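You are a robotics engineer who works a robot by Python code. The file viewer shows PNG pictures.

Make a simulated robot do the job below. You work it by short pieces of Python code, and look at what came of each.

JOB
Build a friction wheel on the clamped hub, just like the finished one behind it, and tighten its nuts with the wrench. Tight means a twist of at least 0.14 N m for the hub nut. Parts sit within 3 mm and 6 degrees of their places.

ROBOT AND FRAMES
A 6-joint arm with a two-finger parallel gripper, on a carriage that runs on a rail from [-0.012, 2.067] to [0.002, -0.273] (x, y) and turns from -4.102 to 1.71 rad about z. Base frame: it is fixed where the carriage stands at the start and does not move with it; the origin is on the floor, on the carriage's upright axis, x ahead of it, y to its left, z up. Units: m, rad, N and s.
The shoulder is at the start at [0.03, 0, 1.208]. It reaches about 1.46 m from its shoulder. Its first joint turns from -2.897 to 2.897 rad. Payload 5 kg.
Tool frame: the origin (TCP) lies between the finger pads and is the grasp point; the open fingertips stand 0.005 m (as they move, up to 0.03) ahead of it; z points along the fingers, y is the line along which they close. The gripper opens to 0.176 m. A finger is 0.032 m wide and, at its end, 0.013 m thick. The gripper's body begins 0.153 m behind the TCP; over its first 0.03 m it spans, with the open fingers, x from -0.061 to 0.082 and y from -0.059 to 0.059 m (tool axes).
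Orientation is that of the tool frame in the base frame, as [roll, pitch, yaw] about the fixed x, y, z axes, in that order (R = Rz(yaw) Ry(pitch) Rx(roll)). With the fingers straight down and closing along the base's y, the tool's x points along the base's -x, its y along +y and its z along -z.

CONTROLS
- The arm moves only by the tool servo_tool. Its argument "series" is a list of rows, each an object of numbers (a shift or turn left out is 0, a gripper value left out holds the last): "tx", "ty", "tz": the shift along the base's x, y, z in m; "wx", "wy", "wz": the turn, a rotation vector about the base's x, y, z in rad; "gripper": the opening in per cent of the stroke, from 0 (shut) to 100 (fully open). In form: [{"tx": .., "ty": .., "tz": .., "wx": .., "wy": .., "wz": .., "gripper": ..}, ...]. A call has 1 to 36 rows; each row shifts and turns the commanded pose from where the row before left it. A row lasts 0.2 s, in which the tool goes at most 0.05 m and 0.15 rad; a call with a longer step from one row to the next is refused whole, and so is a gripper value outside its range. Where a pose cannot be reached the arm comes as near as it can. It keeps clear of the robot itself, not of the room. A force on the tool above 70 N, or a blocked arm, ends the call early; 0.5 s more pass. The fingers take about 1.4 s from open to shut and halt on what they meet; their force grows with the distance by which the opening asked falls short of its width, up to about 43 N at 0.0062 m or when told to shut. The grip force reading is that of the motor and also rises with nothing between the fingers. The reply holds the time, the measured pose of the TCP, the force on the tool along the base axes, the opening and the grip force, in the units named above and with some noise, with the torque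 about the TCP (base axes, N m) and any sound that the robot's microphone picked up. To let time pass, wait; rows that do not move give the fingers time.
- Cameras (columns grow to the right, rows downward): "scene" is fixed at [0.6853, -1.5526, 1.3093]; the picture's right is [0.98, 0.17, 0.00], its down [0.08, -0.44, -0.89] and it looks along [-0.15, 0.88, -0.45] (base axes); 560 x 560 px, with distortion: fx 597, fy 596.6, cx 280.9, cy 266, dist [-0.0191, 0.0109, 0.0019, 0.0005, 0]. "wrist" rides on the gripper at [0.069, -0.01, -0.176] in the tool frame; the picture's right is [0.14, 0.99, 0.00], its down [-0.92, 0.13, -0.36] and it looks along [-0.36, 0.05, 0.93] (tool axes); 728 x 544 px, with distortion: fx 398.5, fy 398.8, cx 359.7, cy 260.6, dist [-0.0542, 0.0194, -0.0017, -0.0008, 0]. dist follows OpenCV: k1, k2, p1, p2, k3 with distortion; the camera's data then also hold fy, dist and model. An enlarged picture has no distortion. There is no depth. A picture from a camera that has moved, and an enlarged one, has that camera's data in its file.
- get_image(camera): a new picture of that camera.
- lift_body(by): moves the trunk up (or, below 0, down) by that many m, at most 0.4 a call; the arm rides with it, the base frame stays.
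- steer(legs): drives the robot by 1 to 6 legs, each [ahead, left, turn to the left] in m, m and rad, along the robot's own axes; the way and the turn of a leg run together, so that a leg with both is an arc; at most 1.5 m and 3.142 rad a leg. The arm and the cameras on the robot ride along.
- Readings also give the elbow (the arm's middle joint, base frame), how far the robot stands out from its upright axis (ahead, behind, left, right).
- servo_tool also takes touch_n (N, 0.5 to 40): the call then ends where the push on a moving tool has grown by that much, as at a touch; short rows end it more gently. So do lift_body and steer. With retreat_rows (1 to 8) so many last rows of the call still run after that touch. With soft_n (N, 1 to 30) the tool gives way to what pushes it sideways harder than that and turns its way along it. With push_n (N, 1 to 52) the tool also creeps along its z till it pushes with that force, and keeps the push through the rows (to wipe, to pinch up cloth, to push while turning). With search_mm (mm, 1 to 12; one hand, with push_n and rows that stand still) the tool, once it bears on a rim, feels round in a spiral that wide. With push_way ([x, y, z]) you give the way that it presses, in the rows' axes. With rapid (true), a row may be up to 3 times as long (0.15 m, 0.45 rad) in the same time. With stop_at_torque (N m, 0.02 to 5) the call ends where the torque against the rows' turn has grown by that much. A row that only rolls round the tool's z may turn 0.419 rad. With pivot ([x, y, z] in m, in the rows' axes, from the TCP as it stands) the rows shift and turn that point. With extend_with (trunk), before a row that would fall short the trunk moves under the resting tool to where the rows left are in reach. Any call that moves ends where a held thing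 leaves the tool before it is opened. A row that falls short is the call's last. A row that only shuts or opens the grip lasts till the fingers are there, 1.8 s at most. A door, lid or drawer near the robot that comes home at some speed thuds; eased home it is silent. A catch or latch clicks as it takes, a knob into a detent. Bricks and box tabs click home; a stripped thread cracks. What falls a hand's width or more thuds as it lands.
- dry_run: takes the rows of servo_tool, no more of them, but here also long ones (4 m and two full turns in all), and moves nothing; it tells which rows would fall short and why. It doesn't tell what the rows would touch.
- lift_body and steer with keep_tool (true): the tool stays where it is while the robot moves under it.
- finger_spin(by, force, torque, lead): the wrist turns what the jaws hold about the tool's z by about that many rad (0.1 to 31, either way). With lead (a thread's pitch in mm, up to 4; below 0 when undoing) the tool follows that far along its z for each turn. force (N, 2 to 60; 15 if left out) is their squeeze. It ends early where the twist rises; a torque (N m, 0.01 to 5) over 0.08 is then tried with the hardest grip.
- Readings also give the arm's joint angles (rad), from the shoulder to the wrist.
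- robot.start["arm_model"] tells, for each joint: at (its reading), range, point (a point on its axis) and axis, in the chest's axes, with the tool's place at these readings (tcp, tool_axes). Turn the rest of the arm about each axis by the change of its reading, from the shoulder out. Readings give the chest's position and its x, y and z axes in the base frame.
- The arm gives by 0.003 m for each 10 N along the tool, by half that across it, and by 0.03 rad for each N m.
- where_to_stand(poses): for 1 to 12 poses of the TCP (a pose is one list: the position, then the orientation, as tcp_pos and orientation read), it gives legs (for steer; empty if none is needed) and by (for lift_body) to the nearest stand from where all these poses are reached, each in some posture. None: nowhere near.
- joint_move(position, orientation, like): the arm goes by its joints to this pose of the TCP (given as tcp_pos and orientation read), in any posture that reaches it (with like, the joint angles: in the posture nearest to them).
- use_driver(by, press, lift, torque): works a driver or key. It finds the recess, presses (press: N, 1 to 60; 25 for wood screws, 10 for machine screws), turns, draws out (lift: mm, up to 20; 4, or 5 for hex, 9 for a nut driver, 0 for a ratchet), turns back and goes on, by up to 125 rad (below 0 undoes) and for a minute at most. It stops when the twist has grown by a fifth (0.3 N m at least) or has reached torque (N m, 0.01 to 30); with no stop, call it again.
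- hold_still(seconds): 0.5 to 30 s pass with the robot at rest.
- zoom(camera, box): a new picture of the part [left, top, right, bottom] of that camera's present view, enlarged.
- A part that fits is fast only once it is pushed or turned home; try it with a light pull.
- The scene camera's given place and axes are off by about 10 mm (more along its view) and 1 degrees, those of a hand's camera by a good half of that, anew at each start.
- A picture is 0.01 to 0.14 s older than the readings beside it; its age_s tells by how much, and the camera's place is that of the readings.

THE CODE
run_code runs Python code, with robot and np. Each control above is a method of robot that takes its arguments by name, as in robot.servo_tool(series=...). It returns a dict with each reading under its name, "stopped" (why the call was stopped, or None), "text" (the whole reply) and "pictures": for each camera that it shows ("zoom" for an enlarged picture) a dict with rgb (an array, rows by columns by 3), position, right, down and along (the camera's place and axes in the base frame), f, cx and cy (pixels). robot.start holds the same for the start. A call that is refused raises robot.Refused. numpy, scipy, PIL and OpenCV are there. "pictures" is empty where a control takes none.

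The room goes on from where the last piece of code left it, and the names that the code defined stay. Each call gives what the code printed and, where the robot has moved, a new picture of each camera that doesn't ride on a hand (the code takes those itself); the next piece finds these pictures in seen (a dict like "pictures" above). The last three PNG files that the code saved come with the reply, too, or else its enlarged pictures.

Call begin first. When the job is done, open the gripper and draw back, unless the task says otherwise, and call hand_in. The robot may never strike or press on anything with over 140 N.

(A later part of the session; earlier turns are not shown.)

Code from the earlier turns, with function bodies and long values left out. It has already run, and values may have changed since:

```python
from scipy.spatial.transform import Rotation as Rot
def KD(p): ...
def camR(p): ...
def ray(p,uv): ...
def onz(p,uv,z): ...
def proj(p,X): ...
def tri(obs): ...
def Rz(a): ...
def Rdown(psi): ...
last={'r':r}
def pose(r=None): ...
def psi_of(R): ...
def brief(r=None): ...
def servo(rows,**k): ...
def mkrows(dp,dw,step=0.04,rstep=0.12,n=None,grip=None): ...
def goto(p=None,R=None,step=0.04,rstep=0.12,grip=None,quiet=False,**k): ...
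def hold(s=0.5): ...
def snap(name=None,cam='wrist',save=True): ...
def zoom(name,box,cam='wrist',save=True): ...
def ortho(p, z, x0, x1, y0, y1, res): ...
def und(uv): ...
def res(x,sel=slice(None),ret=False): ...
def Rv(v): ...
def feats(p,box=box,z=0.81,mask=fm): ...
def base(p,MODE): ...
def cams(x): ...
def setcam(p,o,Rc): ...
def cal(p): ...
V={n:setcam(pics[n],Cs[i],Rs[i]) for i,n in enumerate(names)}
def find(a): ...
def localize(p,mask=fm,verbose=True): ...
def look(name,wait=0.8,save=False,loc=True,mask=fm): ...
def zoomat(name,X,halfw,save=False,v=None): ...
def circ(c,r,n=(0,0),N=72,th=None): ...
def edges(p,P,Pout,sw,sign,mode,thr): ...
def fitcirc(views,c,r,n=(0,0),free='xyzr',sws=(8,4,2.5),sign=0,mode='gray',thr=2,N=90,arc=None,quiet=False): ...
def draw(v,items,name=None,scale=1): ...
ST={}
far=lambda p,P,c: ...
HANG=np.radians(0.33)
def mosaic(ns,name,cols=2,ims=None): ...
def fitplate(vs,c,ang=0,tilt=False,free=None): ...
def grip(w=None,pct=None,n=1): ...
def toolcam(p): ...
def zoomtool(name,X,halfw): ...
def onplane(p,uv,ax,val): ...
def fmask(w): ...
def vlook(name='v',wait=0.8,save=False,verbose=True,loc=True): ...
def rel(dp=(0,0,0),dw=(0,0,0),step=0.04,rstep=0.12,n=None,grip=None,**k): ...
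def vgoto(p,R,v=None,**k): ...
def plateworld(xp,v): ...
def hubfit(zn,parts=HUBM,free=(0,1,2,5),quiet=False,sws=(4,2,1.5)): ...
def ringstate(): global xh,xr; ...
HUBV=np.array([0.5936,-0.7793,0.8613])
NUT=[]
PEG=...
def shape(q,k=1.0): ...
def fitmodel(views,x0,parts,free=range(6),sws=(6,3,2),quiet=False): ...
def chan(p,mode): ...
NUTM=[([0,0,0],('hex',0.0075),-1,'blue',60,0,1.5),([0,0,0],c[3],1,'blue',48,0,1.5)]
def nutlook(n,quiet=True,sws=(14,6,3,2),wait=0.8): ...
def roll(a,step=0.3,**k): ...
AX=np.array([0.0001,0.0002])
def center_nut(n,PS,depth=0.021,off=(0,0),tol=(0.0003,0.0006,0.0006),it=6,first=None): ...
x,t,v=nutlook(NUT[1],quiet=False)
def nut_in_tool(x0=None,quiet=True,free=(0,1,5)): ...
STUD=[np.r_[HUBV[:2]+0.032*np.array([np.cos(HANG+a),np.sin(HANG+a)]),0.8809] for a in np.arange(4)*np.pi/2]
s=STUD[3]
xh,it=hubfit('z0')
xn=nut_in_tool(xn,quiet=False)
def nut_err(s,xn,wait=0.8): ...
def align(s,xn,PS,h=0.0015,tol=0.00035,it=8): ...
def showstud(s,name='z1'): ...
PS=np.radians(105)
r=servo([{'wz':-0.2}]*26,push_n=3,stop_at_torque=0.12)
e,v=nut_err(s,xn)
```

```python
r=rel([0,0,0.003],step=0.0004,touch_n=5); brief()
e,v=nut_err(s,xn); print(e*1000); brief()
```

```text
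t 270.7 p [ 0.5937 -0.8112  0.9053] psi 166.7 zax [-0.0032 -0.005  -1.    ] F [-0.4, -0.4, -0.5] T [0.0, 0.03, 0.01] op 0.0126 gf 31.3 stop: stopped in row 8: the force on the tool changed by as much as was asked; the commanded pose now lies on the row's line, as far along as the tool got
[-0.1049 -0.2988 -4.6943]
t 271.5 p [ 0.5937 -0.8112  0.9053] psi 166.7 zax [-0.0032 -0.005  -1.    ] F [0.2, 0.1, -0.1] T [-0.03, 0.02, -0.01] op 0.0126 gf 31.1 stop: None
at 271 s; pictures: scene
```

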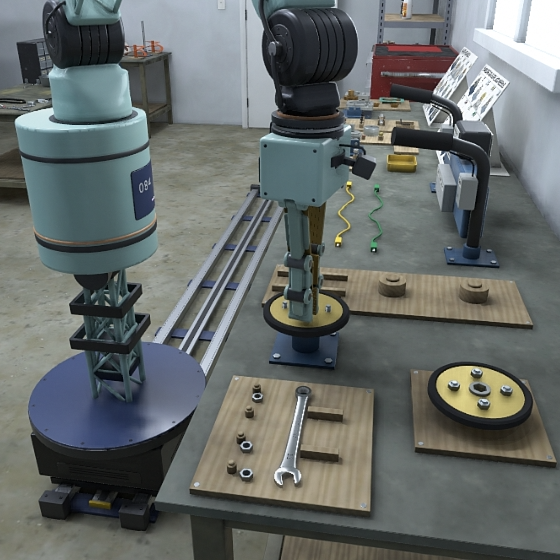

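```python
grip(0.022); roll(-np.pi); e,v=nut_err(s,xn); print(e*1000); brief()
r=robot.finger_spin(by=8.0,force=12,lead=1.25); last['r']=r; print(r['text'])
e,v=nut_err(s,xn); print(e*1000,v['Rt'][:2,2]); showstud(s); brief()
zoom('z2',[255,270,355,370],cam='scene');
```

```text
[ 0.3491  0.8468 -4.62  ]
t 277.8 p [ 0.5937 -0.8108  0.905 ] psi -13.0 zax [ 0.004  -0.0003 -1.    ] F [0.2, -0.2, -0.7] T [-0.02, 0.01, 0.0] op 0.0222 gf 0.0 stop: None
t: 303.6
tcp_pos: [0.5927, -0.81, 0.9029]
orientation: [3.141, -0.003, 1.188]
ft_force: [-0.1, 0.3, -0.1]
mean force: [0.02, 0.01, -0.11]
ft_torque: [0.02, 0.0, 0.02]
opening: 0.0197
gripper_force: 0.0
joint angles: [0.787, 0.831, 0.0, 1.756, 0.005, 0.557, 1.161]
elbow: [0.3917, -0.6107, 1.6149]
trunk travel left (down, up): [-0.175, 0.175]
robot x, y, heading: [-0.0011, -0.2475, 0.002]
stands out: [0.664, 0.247, 2.547, 0.636]
chest position: [0.0003, -0.249, 1.2084]
chest axes: [[1.0, 0.0, 0.0], [0.0, 1.0, 0.0], [0.0, 0.0, 1.0]]
fingers rolled: 7.994
strokes: 4
[ 0.1125 -0.1821 -5.9364] [0.0004 0.0039]
t 304.4 p [ 0.5927 -0.81    0.9029] psi -111.9 zax [ 0.0017  0.0026 -1.    ] F [0.1, -0.1, -0.5] T [0.02, -0.01, -0.03] op 0.0197 gf 0.0 stop: None
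at 304 s; pictures: scene, z1.png, z2.png
```

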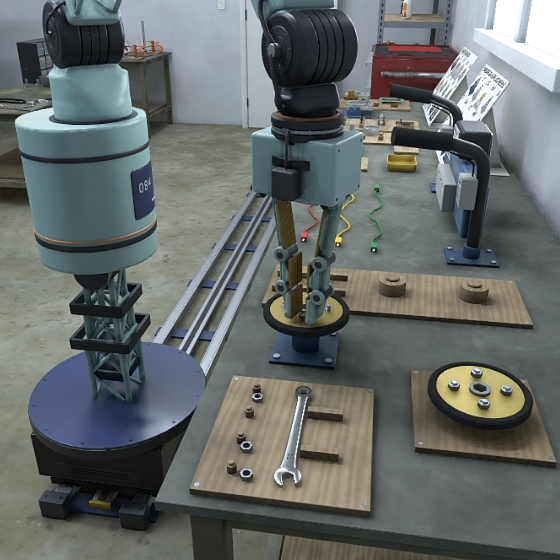

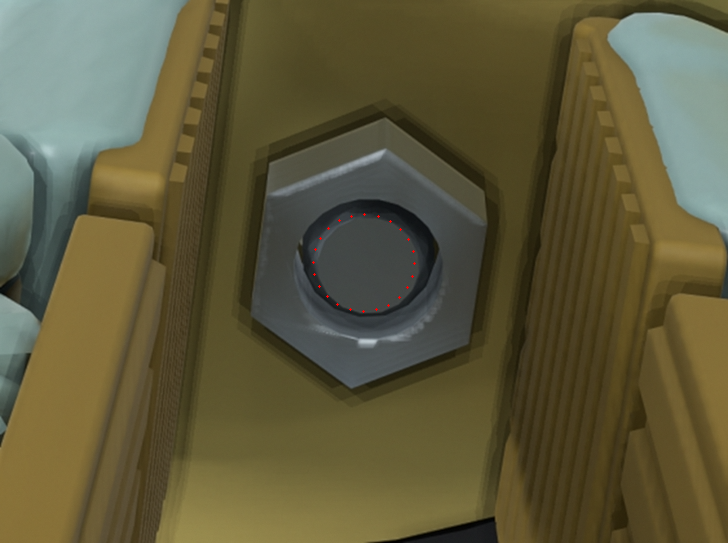

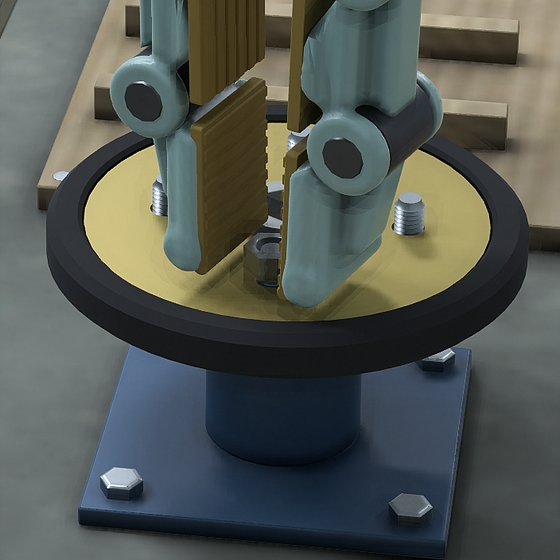

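```python
def nut_on_stud(s,name='z1',z0=None,yaw0=None,quiet=False):
    v=last['v']; zoomat(name,s,0.014)
    c=fitcirc([name],s,0.00297,free='xy',sign=0,sws=(8,4,2),N=40,thr=1,quiet=True)
    best=None
    for zz in ([z0] if z0 else [0.8782,0.8797,0.8812]):
      for yy in ([yaw0] if yaw0 is not None else np.radians([0,15,30,45])):
        x,it=fitmodel([name],np.r_[c[:2],zz,0,0,yy],[([0,0,0],('hex',0.0075),0,'gray',60,0,1)],free=[2,5],sws=(8,4,2),quiet=True)
        P=it[0]; e,nr,ok=edges(V[name],P,x[:3]+(P-x[:3])*1.05,1.5,0,'gray',1)
        sc=ok.sum()
        if best is None or sc>best[0]: best=(sc,x,it)
    sc,x,it=best; draw(name,it+[c],name)
    x[5]=(x[5]+np.pi/6)%(np.pi/3)-np.pi/6
    if not quiet: print('stud',np.round((c[:3]-s)*1000,2),'nut top %.2f'%(x[2]*1000),'corner yaw %.1f'%np.degrees(x[5]),'score',sc)
    return x
x=nut_on_stud(s,'z0')
roll(-2*np.pi/3)
r=robot.finger_spin(by=8.38,force=12,lead=0.6); last['r']=r; print(r['text'][-120:])
v=vlook(); x=nut_on_stud(s); brief()
zoom('z2',[255,270,355,370],cam='scene');
```

```text
stud [ 0.22 -0.22  0.  ] nut top 881.68 corner yaw 8.3 score 51
0.0003, -0.249, 1.2084]
chest axes: [[1.0, 0.0, 0.0], [0.0, 1.0, 0.0], [0.0, 0.0, 1.0]]
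fingers rolled: 8.378
strokes: 4
loc n 64 med 0.17 d [ 0.11  0.23 -0.6  -0.02  0.87  1.21]
  vis p [ 0.5939 -0.8118  0.9011] psi -112.43 zax [-0.0006  0.0114] | read [ 0.5941 -0.8105  0.9023]
stud [ 0.24 -0.27  0.  ] nut top 880.03 corner yaw 8.3 score 60
t 334.6 p [ 0.5941 -0.8105  0.9023] psi -112.5 zax [ 0.0017  0.0134 -0.9999] F [0.0, 0.1, -0.2] T [0.01, 0.04, -0.01] op 0.0197 gf 0.0 stop: None
at 335 s; pictures: scene, z0.png, z1.png, z2.png
```

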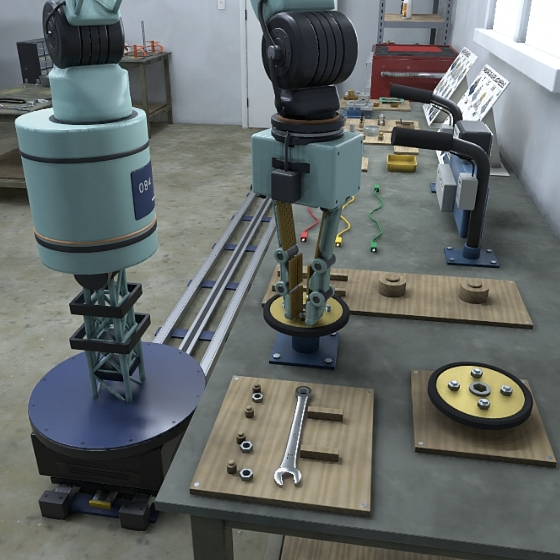

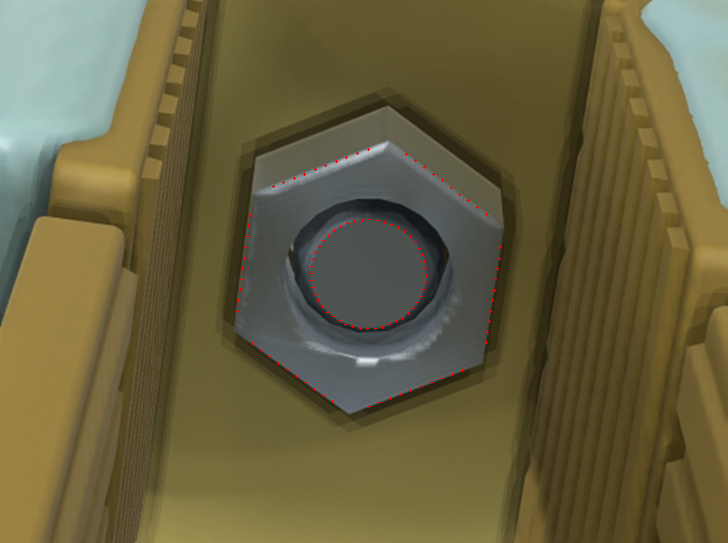

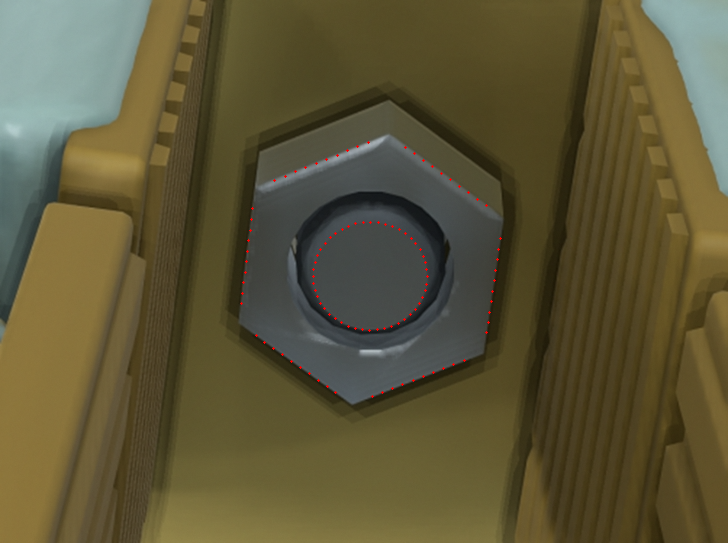

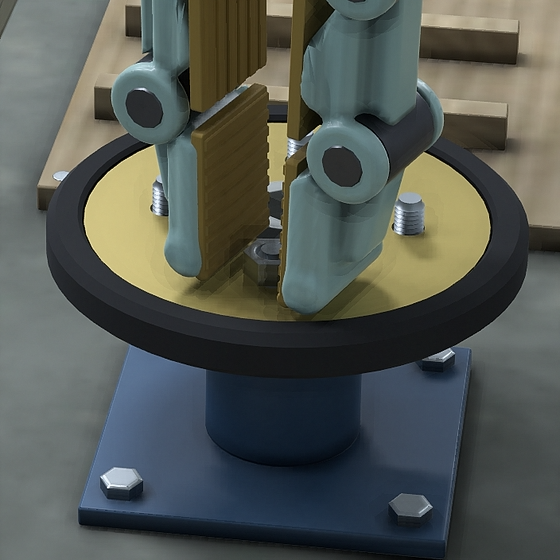

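```python
def recentre(s,z,PS=None,tol=0.0006,it=5,verbose=True):
    for k in range(it):
        v=vlook(verbose=False)
        ps=psi_of(v['Rt']) if PS is None else PS
        Rd=Rdown(ps)
        tip=v['pt']+v['Rt']@np.r_[AX,0.023]
        d=np.r_[s[:2]-tip[:2],z-v['pt'][2]]; w=Rot.from_matrix(Rd@v['Rt'].T).as_rotvec()
        if verbose: print('  d',np.round(d*1000,2),'w',np.round(w,4))
        if np.hypot(*d[:2])<tol and abs(d[2])<0.0005 and np.linalg.norm(w)<0.009: break
        big=np.linalg.norm(w)>0.05 or np.linalg.norm(d)>0.003
        if big: rel(d,w,step=0.003,rstep=0.14)
        else:
            w=w*0.7*(np.linalg.norm(w)>0.006)
            rel(d*0.75-np.cross(w,v['Rt'][:,2]*0.023),w)
    return v
def spin(by,force=12,lead=0.1,**k):
    r=robot.finger_spin(by=by,force=force,lead=lead,**k); last['r']=r
    print('SPIN:',r['text'][r['text'].find('fingers rolled'):].replace('\n','; '),'| stop:',r['stopped']); return r
rel([0,0,0.0015]); ps=psi_of(last['v']['Rt'])+2*np.pi/3
recentre(s,0.9027,ps)
spin(4.19); v=vlook(); x=nut_on_stud(s); brief()
```

```text
d [-0.4   0.22  0.25] w [-0.0066 -0.013   2.0944]
  d [-0.91 -0.44  0.1 ] w [ 0.0006  0.0027 -0.0032]
  d [ 0.1  -0.31  0.1 ] w [ 0.001   0.0028 -0.003 ]
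SPIN: fingers rolled: 3.543; strokes: 5 | stop: the force on the tool passed its limit at 94 N (the readings are from after the stop); the commanded pose is now the measured one
loc n 50 med 0.27 d [ 0.72 -0.17  0.43  0.69  0.8   0.11]
  vis p [ 0.5947 -0.8113  0.9041] psi -72.61 zax [0.0103 0.0049] | read [ 0.5934 -0.8113  0.904 ]
stud [ 0.01 -0.07  0.  ] nut top 880.90 corner yaw -6.4 score 13
t 374.4 p [ 0.5934 -0.8113  0.904 ] psi -72.6 zax [ 0.0111  0.0035 -0.9999] F [0.1, 0.2, 2.2] T [0.02, 0.0, 0.01] op 0.0 gf 32.7 stop: None
at 374 s; hardest force stop 94 N; pictures: scene, z1.png
```

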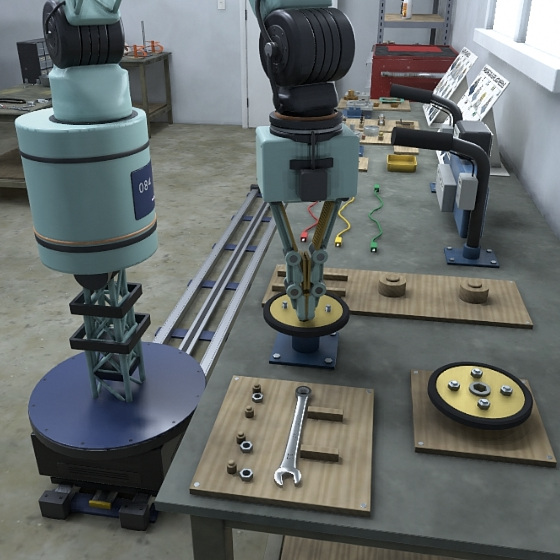

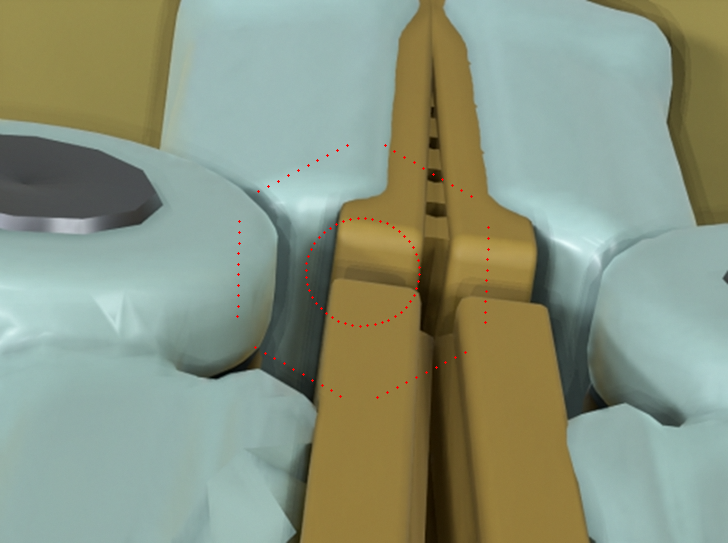

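```python
print(last['r']['text'])
rel([0,0,0.012],step=0.003); brief()
grip(0.04); v=vlook(save=True); x=nut_on_stud(s); brief()
zoom('z2',[255,270,355,370],cam='scene');
```

```text
t: 374.4
tcp_pos: [0.5934, -0.8113, 0.904]
orientation: [3.13, 0.0, 1.875]
ft_force: [0.1, 0.2, 2.2]
mean force: [0.32, 0.25, 1.99]
ft_torque: [0.02, 0.0, 0.01]
opening: 0.0
gripper_force: 32.7
joint angles: [0.789, 0.827, 0.0, 1.759, 0.021, 0.55, 0.459]
elbow: [0.3895, -0.6103, 1.6141]
trunk travel left (down, up): [-0.175, 0.175]
robot x, y, heading: [-0.0011, -0.2475, 0.002]
stands out: [0.661, 0.247, 2.547, 0.636]
chest position: [0.0003, -0.2489, 1.2084]
chest axes: [[1.0, 0.0, 0.0], [0.0, 1.0, -0.0001], [0.0, 0.0001, 1.0]]
stops so far: 1, the hardest at 94 N
t 375.2 p [ 0.5944 -0.8106  0.9059] psi -72.6 zax [ 0.0092  0.0029 -1.    ] F [0.1, 0.5, 0.2] T [0.04, 0.03, 0.03] op 0.0 gf 32.6 stop: stopped in row 3: the held thing left the tool; the commanded pose is now the measured one
loc n 55 med 0.25 d [-0.23 -0.67  0.05  1.35  0.43 -0.67]
  vis p [ 0.5947 -0.8114  0.9069] psi -72.61 zax [0.0096 0.0047] | read [ 0.5946 -0.8107  0.906 ]
stud [0.41 0.   0.  ] nut top 879.16 corner yaw -13.5 score 52
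t 377.0 p [ 0.5946 -0.8107  0.906 ] psi -72.6 zax [ 0.0111  0.0035 -0.9999] F [-0.1, 0.0, -0.2] T [-0.01, -0.02, 0.04] op 0.04 gf 0.2 stop: None
at 377 s; pictures: scene, v.png, z1.png, z2.png
```

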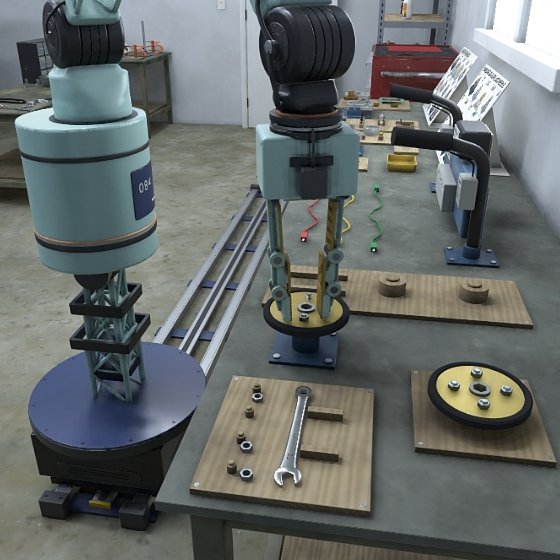

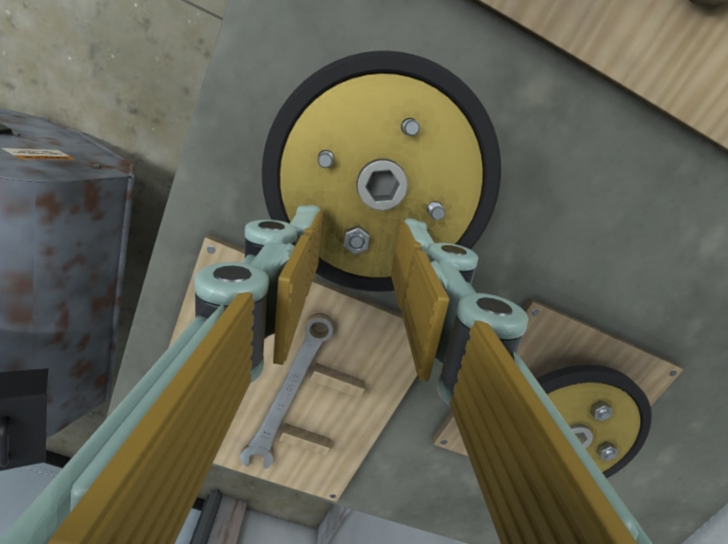

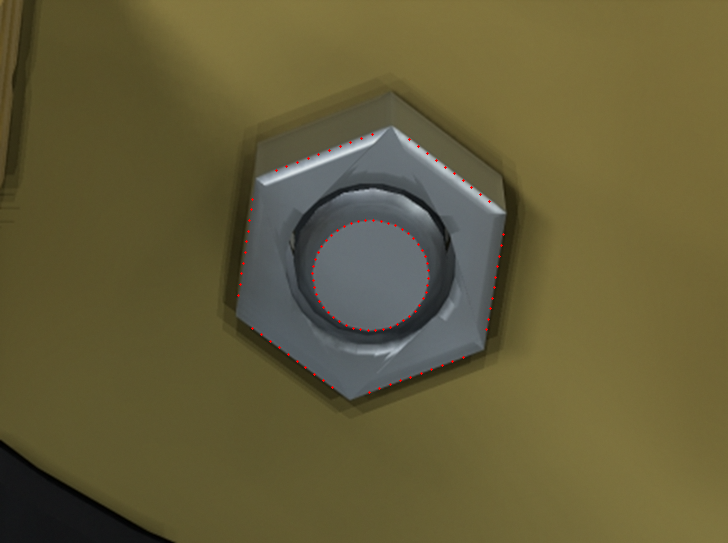

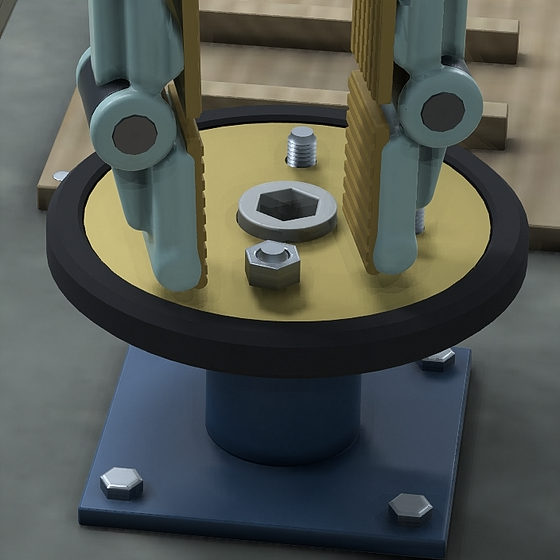

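```python
def turn_to(ps):
    # roll in free air to psi (continuous in -200..120 deg)
    _,R=pose(); cur=psi_of(R)
    if cur>np.radians(135): cur-=2*np.pi
    if abs(ps-cur)>0.01: rel(dw=[0,0,ps-cur],rstep=0.14)
grip(0.022); rel([0,0,0.003])
ps=x[5]+2*np.pi/3; turn_to(ps)
recentre(s,0.9050,ps)
recentre(s,0.9023,ps)
grip(0.012); hold(0.5); brief()
v=vlook(); showstud(s)
```

```text
d [ 0.14  0.15 -4.89] w [ 0.004  -0.0143  0.0017]
  d [-0.61 -0.04  0.27] w [ 0.0018  0.0016 -0.0061]
  d [-0.65  0.12  0.22] w [0.0016 0.002  0.0028]
  d [ 0.51 -0.74  0.21] w [0.0017 0.0017 0.0027]
  d [ 0.33  0.26 -0.62] w [0.0015 0.0009 0.0027]
  d [ 0.29  0.34 -2.31] w [0.0012 0.0007 0.0027]
  d [-0.58  0.12 -1.34] w [0.0015 0.0019 0.0029]
  d [ 0.41  0.29 -0.05] w [0.0014 0.0015 0.003 ]
t 394.0 p [ 0.5937 -0.8109  0.903 ] psi 106.4 zax [ 0.0021 -0.0015 -1.    ] F [1.6, 0.0, 0.4] T [0.0, -0.06, 0.02] op 0.0128 gf 2.2 stop: None
loc n 78 med 0.24 d [ 0.48 -0.3  -0.72 -0.36 -0.32 -0.34]
  vis p [ 0.5937 -0.8113  0.9024] psi 106.40 zax [ 0.0029 -0.0016] | read [ 0.5937 -0.8109  0.903 ]
at 395 s; pictures: scene, z1.png
```

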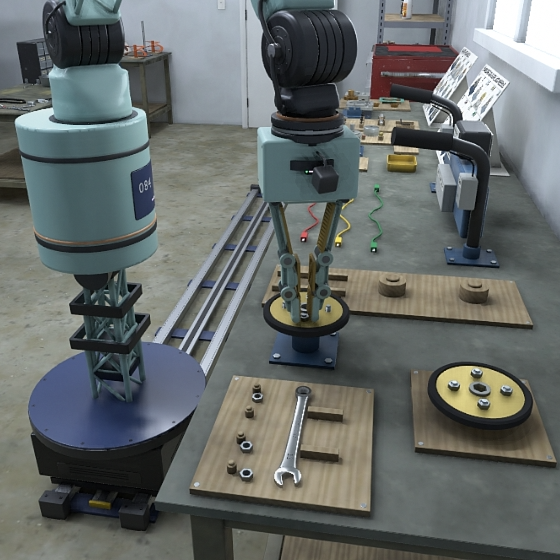

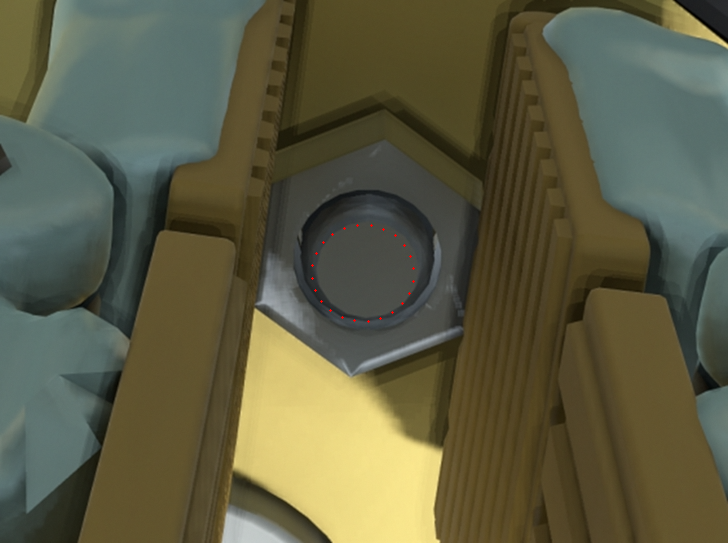

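```python
for k in range(6):
    r=servo([{'wz':-np.pi/36}]*6,stop_at_torque=0.07); brief()
    if r['stopped'] or np.linalg.norm(r['ft_force'])>8: break
v=vlook(); x=nut_on_stud(s); brief()
```

```text
t 396.4 p [ 0.5938 -0.8109  0.903 ] psi 76.4 zax [ 0.0003 -0.0011 -1.    ] F [-2.7, -0.2, 0.1] T [-0.02, 0.1, 0.0] op 0.0128 gf 2.7 stop: None
t 397.9 p [ 0.5921 -0.8112  0.9053] psi 46.3 zax [ 0.0019 -0.0046 -1.    ] F [-0.5, -1.6, 4.1] T [-0.09, 0.0, -0.01] op 0.0121 gf 0.0 stop: None
t 399.4 p [ 0.5923 -0.8111  0.9053] psi 16.4 zax [ 0.0045 -0.0045 -1.    ] F [1.0, 0.7, 2.8] T [-0.02, -0.06, -0.01] op 0.0115 gf 0.2 stop: None
t 401.0 p [ 0.5941 -0.8108  0.9043] psi -13.8 zax [ 0.0006 -0.0059 -1.    ] F [0.4, -0.4, 0.4] T [0.0, 0.01, 0.02] op 0.0128 gf 1.8 stop: None
t 402.5 p [ 0.5938 -0.8107  0.9042] psi -43.7 zax [-0.0011 -0.0026 -1.    ] F [0.4, -2.7, 0.7] T [-0.16, -0.01, -0.03] op 0.0124 gf 2.3 stop: None
t 404.0 p [ 0.5938 -0.8107  0.9039] psi -73.8 zax [-0.0055  0.0026 -1.    ] F [0.9, 0.7, -0.4] T [0.09, -0.01, 0.0] op 0.0128 gf 1.8 stop: None
loc n 56 med 0.21 d [ 0.07 -0.27 -0.75  0.15  1.48  0.01]
  vis p [ 0.5942 -0.8115  0.9024] psi -73.52 zax [-0.0056  0.0026] | read [ 0.5937 -0.8107  0.9039]
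stud [ 0.42 -0.07  0.  ] nut top 878.69 corner yaw -12.0 score 48
t 404.8 p [ 0.5937 -0.8107  0.9039] psi -73.5 zax [-0.0033  0.0021 -1.    ] F [-0.1, -0.7, 0.2] T [0.03, -0.02, 0.0] op 0.0128 gf 1.8 stop: None
at 405 s; pictures: scene, z1.png
```

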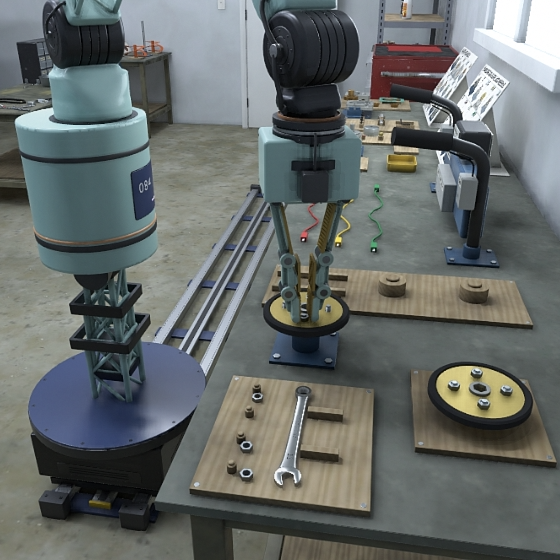

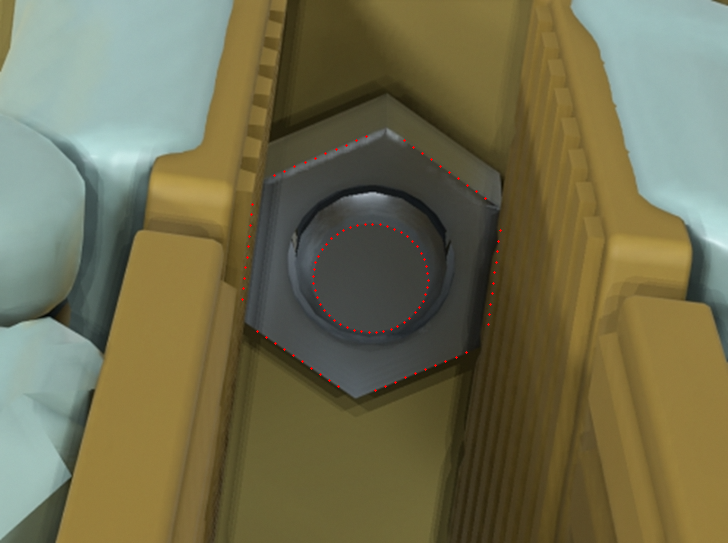

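```python
grip(0.020); rel([0,0,0.012],step=0.003); rel([0,0,0.04],step=0.02); brief()
def hover_nut(n,PS,offx):
    Rd=Rdown(PS); p=n[:3]-Rd@np.array([offx,0,0.0207])
    p0,_=pose()
    goto(np.r_[p0[:2],max(p0[2],0.90)],quiet=True); turn_to(PS)
    goto(np.r_[p[:2],max(p0[2],0.90)],Rd,step=0.03,quiet=True)
    goto(p+[0,0,0.020],Rd,step=0.012,quiet=True)
    return center_nut(n,PS,depth=0.0207+0.018,off=(offx,0),tol=(0.0007,0.0007,0.002),it=4)
def footprint(v,w,z=0.812):
    out=[]
    for sg in (-1,1):
        for a,b in (((-16,0),(16,0)),((16,0),(16,13)),((16,13),(-16,13)),((-16,13),(-16,0))):
            for t in np.linspace(0,1,16):
                q=np.array(a)*(1-t)+np.array(b)*t
                P=v['pt']+v['Rt']@np.array([q[0]/1000,sg*(w/2+q[1]/1000),0.026]); P[2]=z; out.append(P)
    return np.array(out)
def clear(v,w):
    P=footprint(v,w)
    return [round(1000*(np.hypot(*(P[:,:2]-g[:2]).T).min()-0.0056),1) for g in PEG]
n=NUT[3]; PS=n[3]
x,t,v=hover_nut(n,PS,0.0065); print(clear(v,0.020),clear(v,0.013))
zoomat('z1',n[:3],0.04); draw('z1',[footprint(v,0.02)],'z1');
```

```text
t 407.3 p [ 0.5942 -0.8115  0.9553] psi -73.4 zax [-0.0012 -0.0014 -1.    ] F [0.5, 0.2, -0.6] T [0.05, 0.02, -0.02] op 0.0205 gf 0.1 stop: None
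  err [-1.3  -0.47  0.25] dpsi -0.1 zax [-0.0004 -0.0081]
  err [-0.3  -0.54 -0.8 ] dpsi -0.2 zax [-0.0005 -0.0077]
[np.float64(123.3), np.float64(75.3), np.float64(27.7), np.float64(2.5)] [np.float64(126.8), np.float64(78.8), np.float64(31.1), np.float64(2.2)]
at 417 s; pictures: scene, z0.png, z1.png
```

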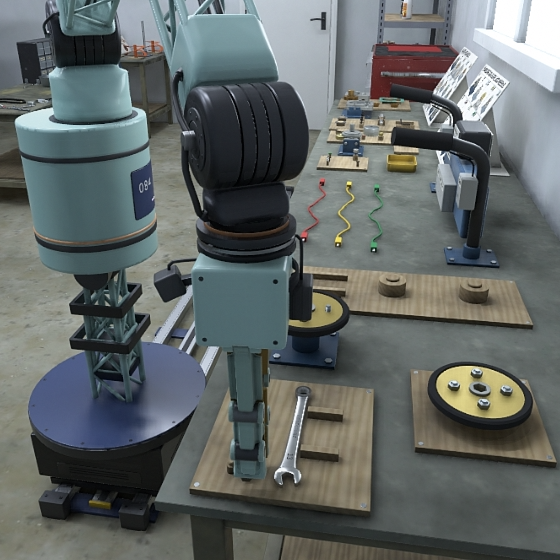

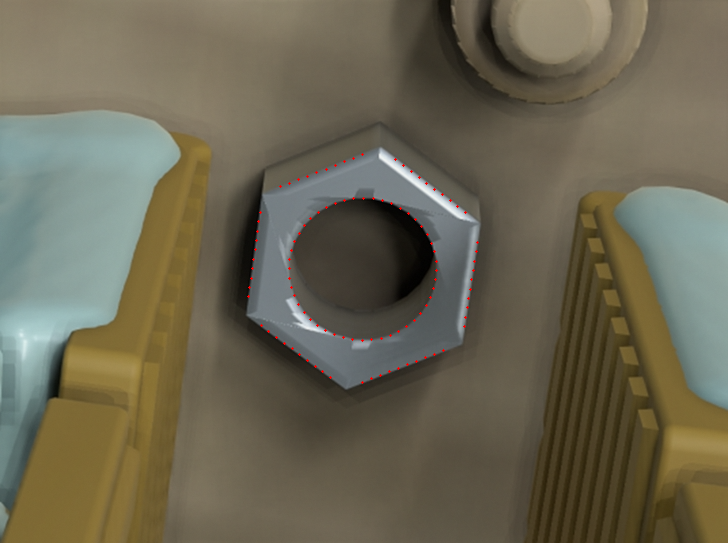

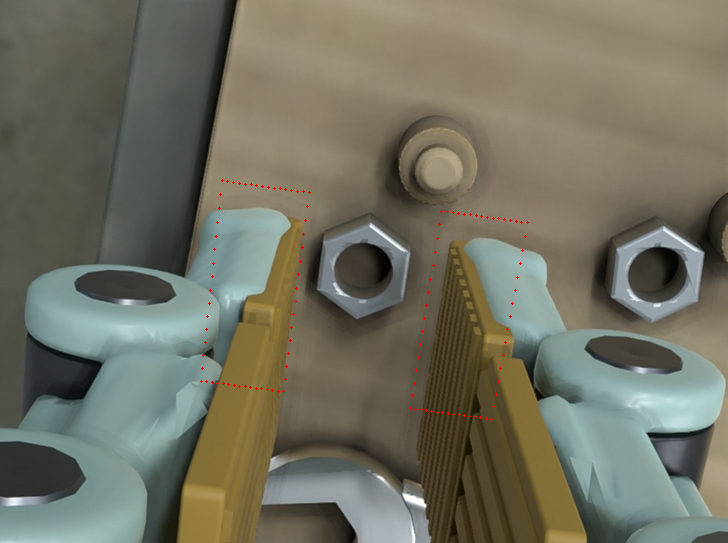

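```python
def take_nut(n,PS,offx,tolx=0.0007):
    x,t,v=center_nut(n,PS,depth=0.0209,off=(offx,0),tol=(tolx,0.0007,0.0005),it=8)
    if last['r']['stopped']: raise Exception('touch')
    grip(0.016); grip(0.009); hold(0.5); brief()
    x,t,v=nutlook(n,quiet=False); print('in tool',t*1000)
    return np.r_[t,0,0,0]
xn=take_nut(n,PS,0.0065)
rel([0,0,0.02],step=0.003,touch_n=5); v=vlook(verbose=False); brief(); xn=nut_in_tool(xn,quiet=False)
```

```text
err [-0.31 -0.55 17.02] dpsi -0.2 zax [-0.0005 -0.0078]
  err [-0.17  0.24  0.2 ] dpsi -0.2 zax [-0.0028  0.0002]
t 422.3 p [ 0.5695 -1.0576  0.838 ] psi 5.2 zax [-0.0029 -0.0009 -1.    ] F [0.3, -0.6, 0.9] T [0.04, 0.0, 0.0] op 0.0127 gf 21.4 stop: None
model c [  563.92 -1058.94   816.32] tilt [0. 0.] yaw 6.21 n 92 med 0.51 in 72
in tool [ 6.2531  0.1798 21.4654]
t 425.8 p [ 0.5691 -1.0583  0.8589] psi 5.2 zax [-0.0029 -0.0009 -1.    ] F [-0.4, 0.4, -0.1] T [0.0, -0.04, 0.02] op 0.0127 gf 21.5 stop: None
model c [ 6.29  0.69 21.47] tilt [0. 0.] yaw 0.54 n 38 med 0.36 in 33
at 426 s; pictures: scene, z0.png, z1.png
```

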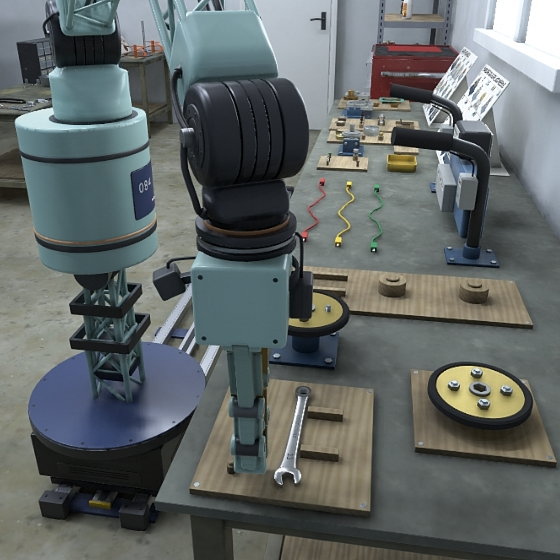

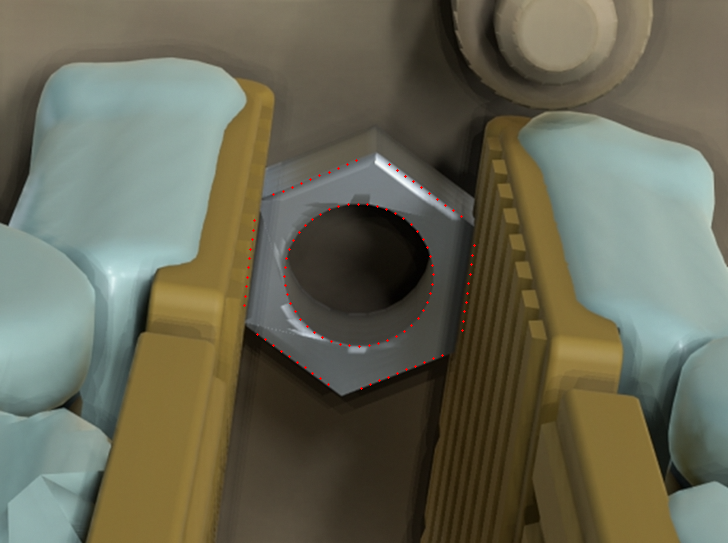

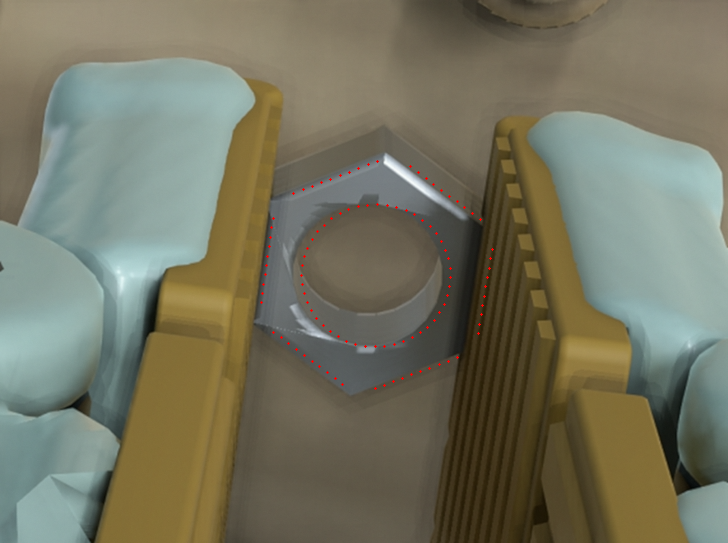

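```python
SPOT=np.array([0.665,-0.906,0.8163])
def regrip(xn):
    xn=xn.copy(); xn[1]=0.0002
    p0,_=pose(); goto(np.r_[p0[:2],0.885],step=0.02,quiet=True); turn_to(0)
    Rd=Rdown(0); p=SPOT-Rd@xn[:3]
    goto(np.r_[p[:2],0.885],Rd,step=0.03,quiet=True)
    goto(p+[0,0,0.008],Rd,step=0.01,quiet=True); v=vlook(verbose=False)
    vgoto(p+[0,0,0.002],Rd,step=0.002,touch_n=3)
    r=rel([0,0,-0.005],step=0.0005,touch_n=2.5); print(r['stopped']); v=vlook(verbose=False)
    c=v['pt']+v['Rt']@xn[:3]; print('set down at',c)
    assert abs(c[2]-0.8163)<0.0012
    grip(0.020)
    n=np.r_[c[:2],0.8163,psi_of(v['Rt'])]
    rel([0,0,0.001])
    x,t,v=nutlook(n,quiet=False); n=np.r_[x[:3],x[5]]
    return take_nut(n,n[3],0.0,tolx=0.0004)
xn=regrip(xn)
```

```text
stopped in row 5: the force on the tool changed by as much as was asked; the commanded pose now lies on the row's line, as far along as the tool got
set down at [ 0.6657 -0.906   0.8159]
model c [ 665.52 -906.1   816.3 ] tilt [0. 0.] yaw -0.24 n 106 med 0.45 in 94
  err [ 6.34 -0.06  0.94] dpsi 0.0 zax [-0.0085  0.0013]
  err [-0.31  0.27  0.05] dpsi 0.0 zax [-0.001  0.003]
t 441.6 p [ 0.6647 -0.9064  0.8376] psi -0.2 zax [ 0.001   0.0046 -1.    ] F [-1.1, 0.1, -0.1] T [-0.01, 0.01, -0.02] op 0.0129 gf 22.0 stop: None
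model c [ 665.54 -906.33  816.3 ] tilt [0. 0.] yaw -0.10 n 97 med 0.48 in 90
in tool [-0.2508  0.1718 20.9691]
at 442 s; pictures: scene, z0.png
```

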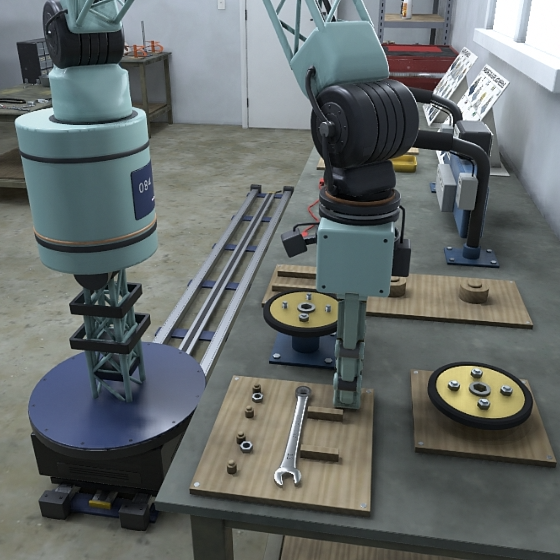

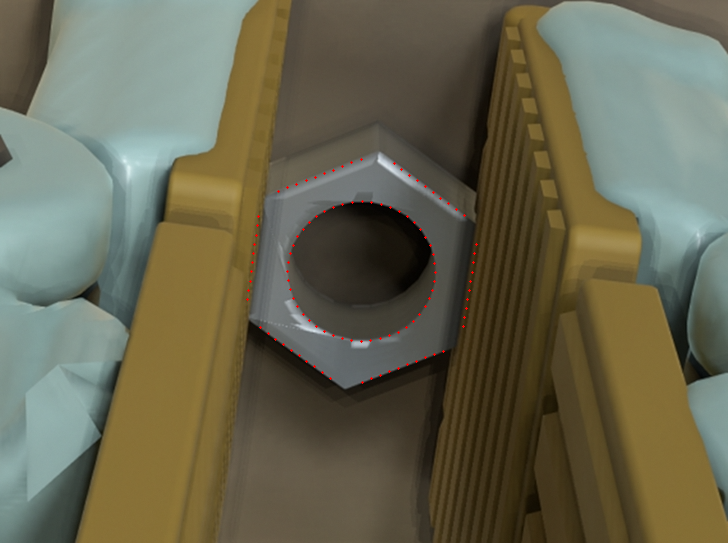

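```python
STUD=[np.r_[ST[k][:2],0.8809] for k in ('xp','yp','xm','ym')]
def to_stud(s,xn):
    rel([0,0,0.010],step=0.003); p0,_=pose()
    goto(np.r_[p0[:2],0.945],step=0.025,quiet=True); PS=np.radians(103); turn_to(PS)
    goto([s[0],s[1],0.945],Rdown(PS),step=0.03,quiet=True)
    goto([s[0],s[1],s[2]+0.028+0.008],Rdown(PS),step=0.01,quiet=True); brief()
    align(s,xn,PS)
    r=rel([0,0,-0.008],step=0.0004,touch_n=3); brief()
    e,v=nut_err(s,xn); print('on stud',e*1000,v['Rt'][:2,2]); showstud(s); return e
s=STUD[1]; e=to_stud(s,xn)
```

```text
t 450.6 p [ 0.5933 -0.746   0.9171] psi 103.2 zax [-0.003  -0.0028 -1.    ] F [-0.3, -0.5, -0.4] T [0.02, -0.03, -0.05] op 0.0129 gf 21.9 stop: None
  e [-0.83  1.35  7.98] zax [-0.002  -0.0006]
  e [0.33 0.65 2.  ] zax [0.0071 0.0008]
  e [ 0.56 -0.38  2.18] zax [0.0073 0.0004]
  e [ 0.49 -0.38  2.1 ] zax [0.0072 0.0006]
  e [-0.66  0.44  2.07] zax [0.0067 0.0006]
  e [0.28 0.54 2.  ] zax [0.0074 0.0011]
  e [-0.1   0.05  2.09] zax [0.0073 0.001 ]
t 463.1 p [ 0.5935 -0.7467  0.9061] psi 102.7 zax [ 0.0064  0.0014 -1.    ] F [-1.3, -0.3, 0.1] T [-0.03, 0.0, -0.01] op 0.0129 gf 22.1 stop: stopped in row 14: the force on the tool changed by as much as was asked; the commanded pose now lies on the row's line, as far along as the tool got
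on stud [-0.3184  0.0775 -3.2368] [0.0065 0.0006]
at 464 s; pictures: scene, z1.png
```

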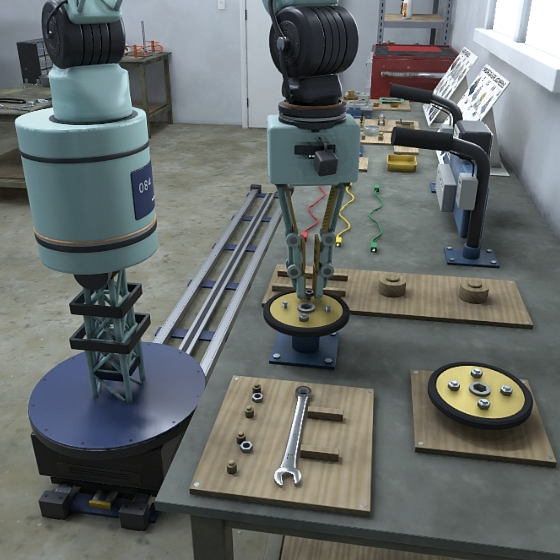

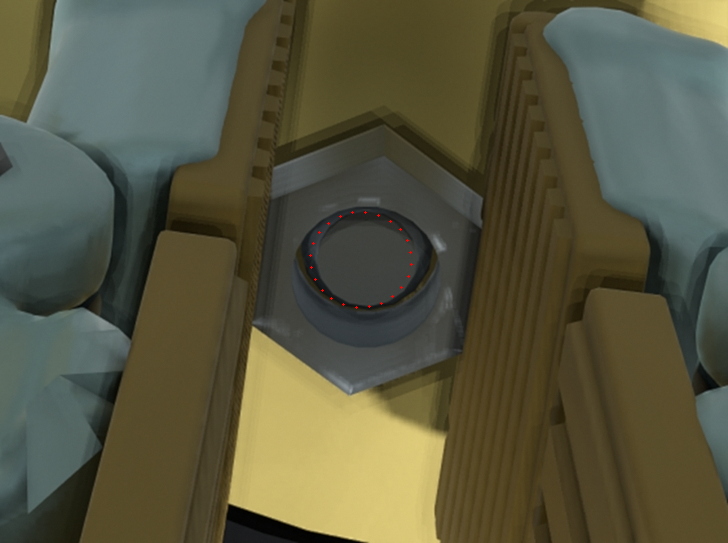

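```python
def start_thread(s,xn):
    r=servo([{'wz':-np.radians(300)/26}]*26,push_n=3,stop_at_torque=0.12); brief()
    e,v=nut_err(s,xn); print('after turn',e*1000)
    r=rel([0,0,0.003],step=0.0004,touch_n=4); print(r['stopped'])
    e2,v=nut_err(s,xn); print('after pull',e2*1000); brief(); showstud(s)
    return bool(r['stopped']) and e2[2]-e[2]<0.0007
ok=start_thread(s,xn); print(ok)
def stroke(s,deg,z,dz,w=0.0105):
    grip(0.020); v=vlook(verbose=False); cur=psi_of(v['Rt'])
    if cur>np.radians(135): cur-=2*np.pi
    ps=cur+np.floor((np.radians(112)-cur)/(np.pi/3))*np.pi/3
    turn_to(ps); v=vlook(verbose=False)
    x=nut_on_stud(s,yaw0=ps); ps=ps+((x[5]-ps+np.pi/6)%(np.pi/3)-np.pi/6)
    recentre(s,z,ps,verbose=False); print('z',last['v']['pt'][2])
    grip(w); hold(0.5); brief()
    n=int(round(deg/60))
    for k in range(n):
        r=servo([{'wz':-np.pi/18,'tz':-dz/n/6}]*6,stop_at_torque=0.09); brief()
        if r['stopped'] or np.linalg.norm(r['ft_force'])>10 or r['opening']<0.0120: print('HALT'); return False
    v=vlook(verbose=False); print('z',v['pt'][2]); return True
if ok: ok=stroke(s,300,0.9036,0.0008)
```

```text
t 469.5 p [ 0.5931 -0.7474  0.9031] psi 162.5 zax [ 0.001   0.0066 -1.    ] F [-0.9, 0.4, 2.7] T [0.01, -0.01, 0.05] op 0.0132 gf 22.3 stop: None
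after turn [-0.5939 -0.223  -4.6712]
stopped in row 8: the force on the tool changed by as much as was asked; the commanded pose now lies on the row's line, as far along as the tool got
after pull [-0.5974 -0.2364 -4.7083]
t 473.2 p [ 0.5931 -0.7474  0.9031] psi 162.6 zax [ 0.0029  0.006  -1.    ] F [0.6, 0.1, 0.2] T [-0.01, 0.04, 0.01] op 0.0129 gf 22.2 stop: None
True
stud [-0.2  -0.21  0.  ] nut top 876.77 corner yaw -17.1 score 41
z 0.9035790715092519
t 485.9 p [ 0.593  -0.7475  0.9031] psi 102.6 zax [ 0.003  -0.0014 -1.    ] F [0.4, 0.5, 0.9] T [-0.02, 0.0, 0.03] op 0.0131 gf 13.1 stop: None
t 487.5 p [ 0.5929 -0.7474  0.9029] psi 42.1 zax [-0.0011 -0.0018 -1.    ] F [-3.0, 1.3, 0.0] T [0.06, 0.08, 0.06] op 0.0131 gf 12.9 stop: None
t 489.1 p [ 0.593  -0.7471  0.9029] psi -17.7 zax [-0.0087 -0.0041 -1.    ] F [-0.4, 4.4, 0.6] T [0.05, -0.01, 0.03] op 0.0131 gf 13.0 stop: None
t 490.7 p [ 0.5932 -0.7472  0.9028] psi -78.0 zax [-0.0076 -0.0006 -1.    ] F [-1.1, 2.3, 0.2] T [0.08, -0.05, 0.0] op 0.0131 gf 13.6 stop: None
t 492.7 p [ 0.5931 -0.7475  0.9027] psi -137.5 zax [-0.0042  0.0105 -0.9999] F [-0.2, 0.9, -0.6] T [0.03, 0.03, 0.02] op 0.0131 gf 12.9 stop: None
t 494.4 p [ 0.5929 -0.7474  0.9028] psi 162.6 zax [ 0.0004  0.0078 -1.    ] F [-0.2, -0.1, -0.6] T [-0.02, -0.01, 0.0] op 0.0131 gf 12.8 stop: None
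z 0.9033584599865693
at 495 s; pictures: scene, z1.png
```

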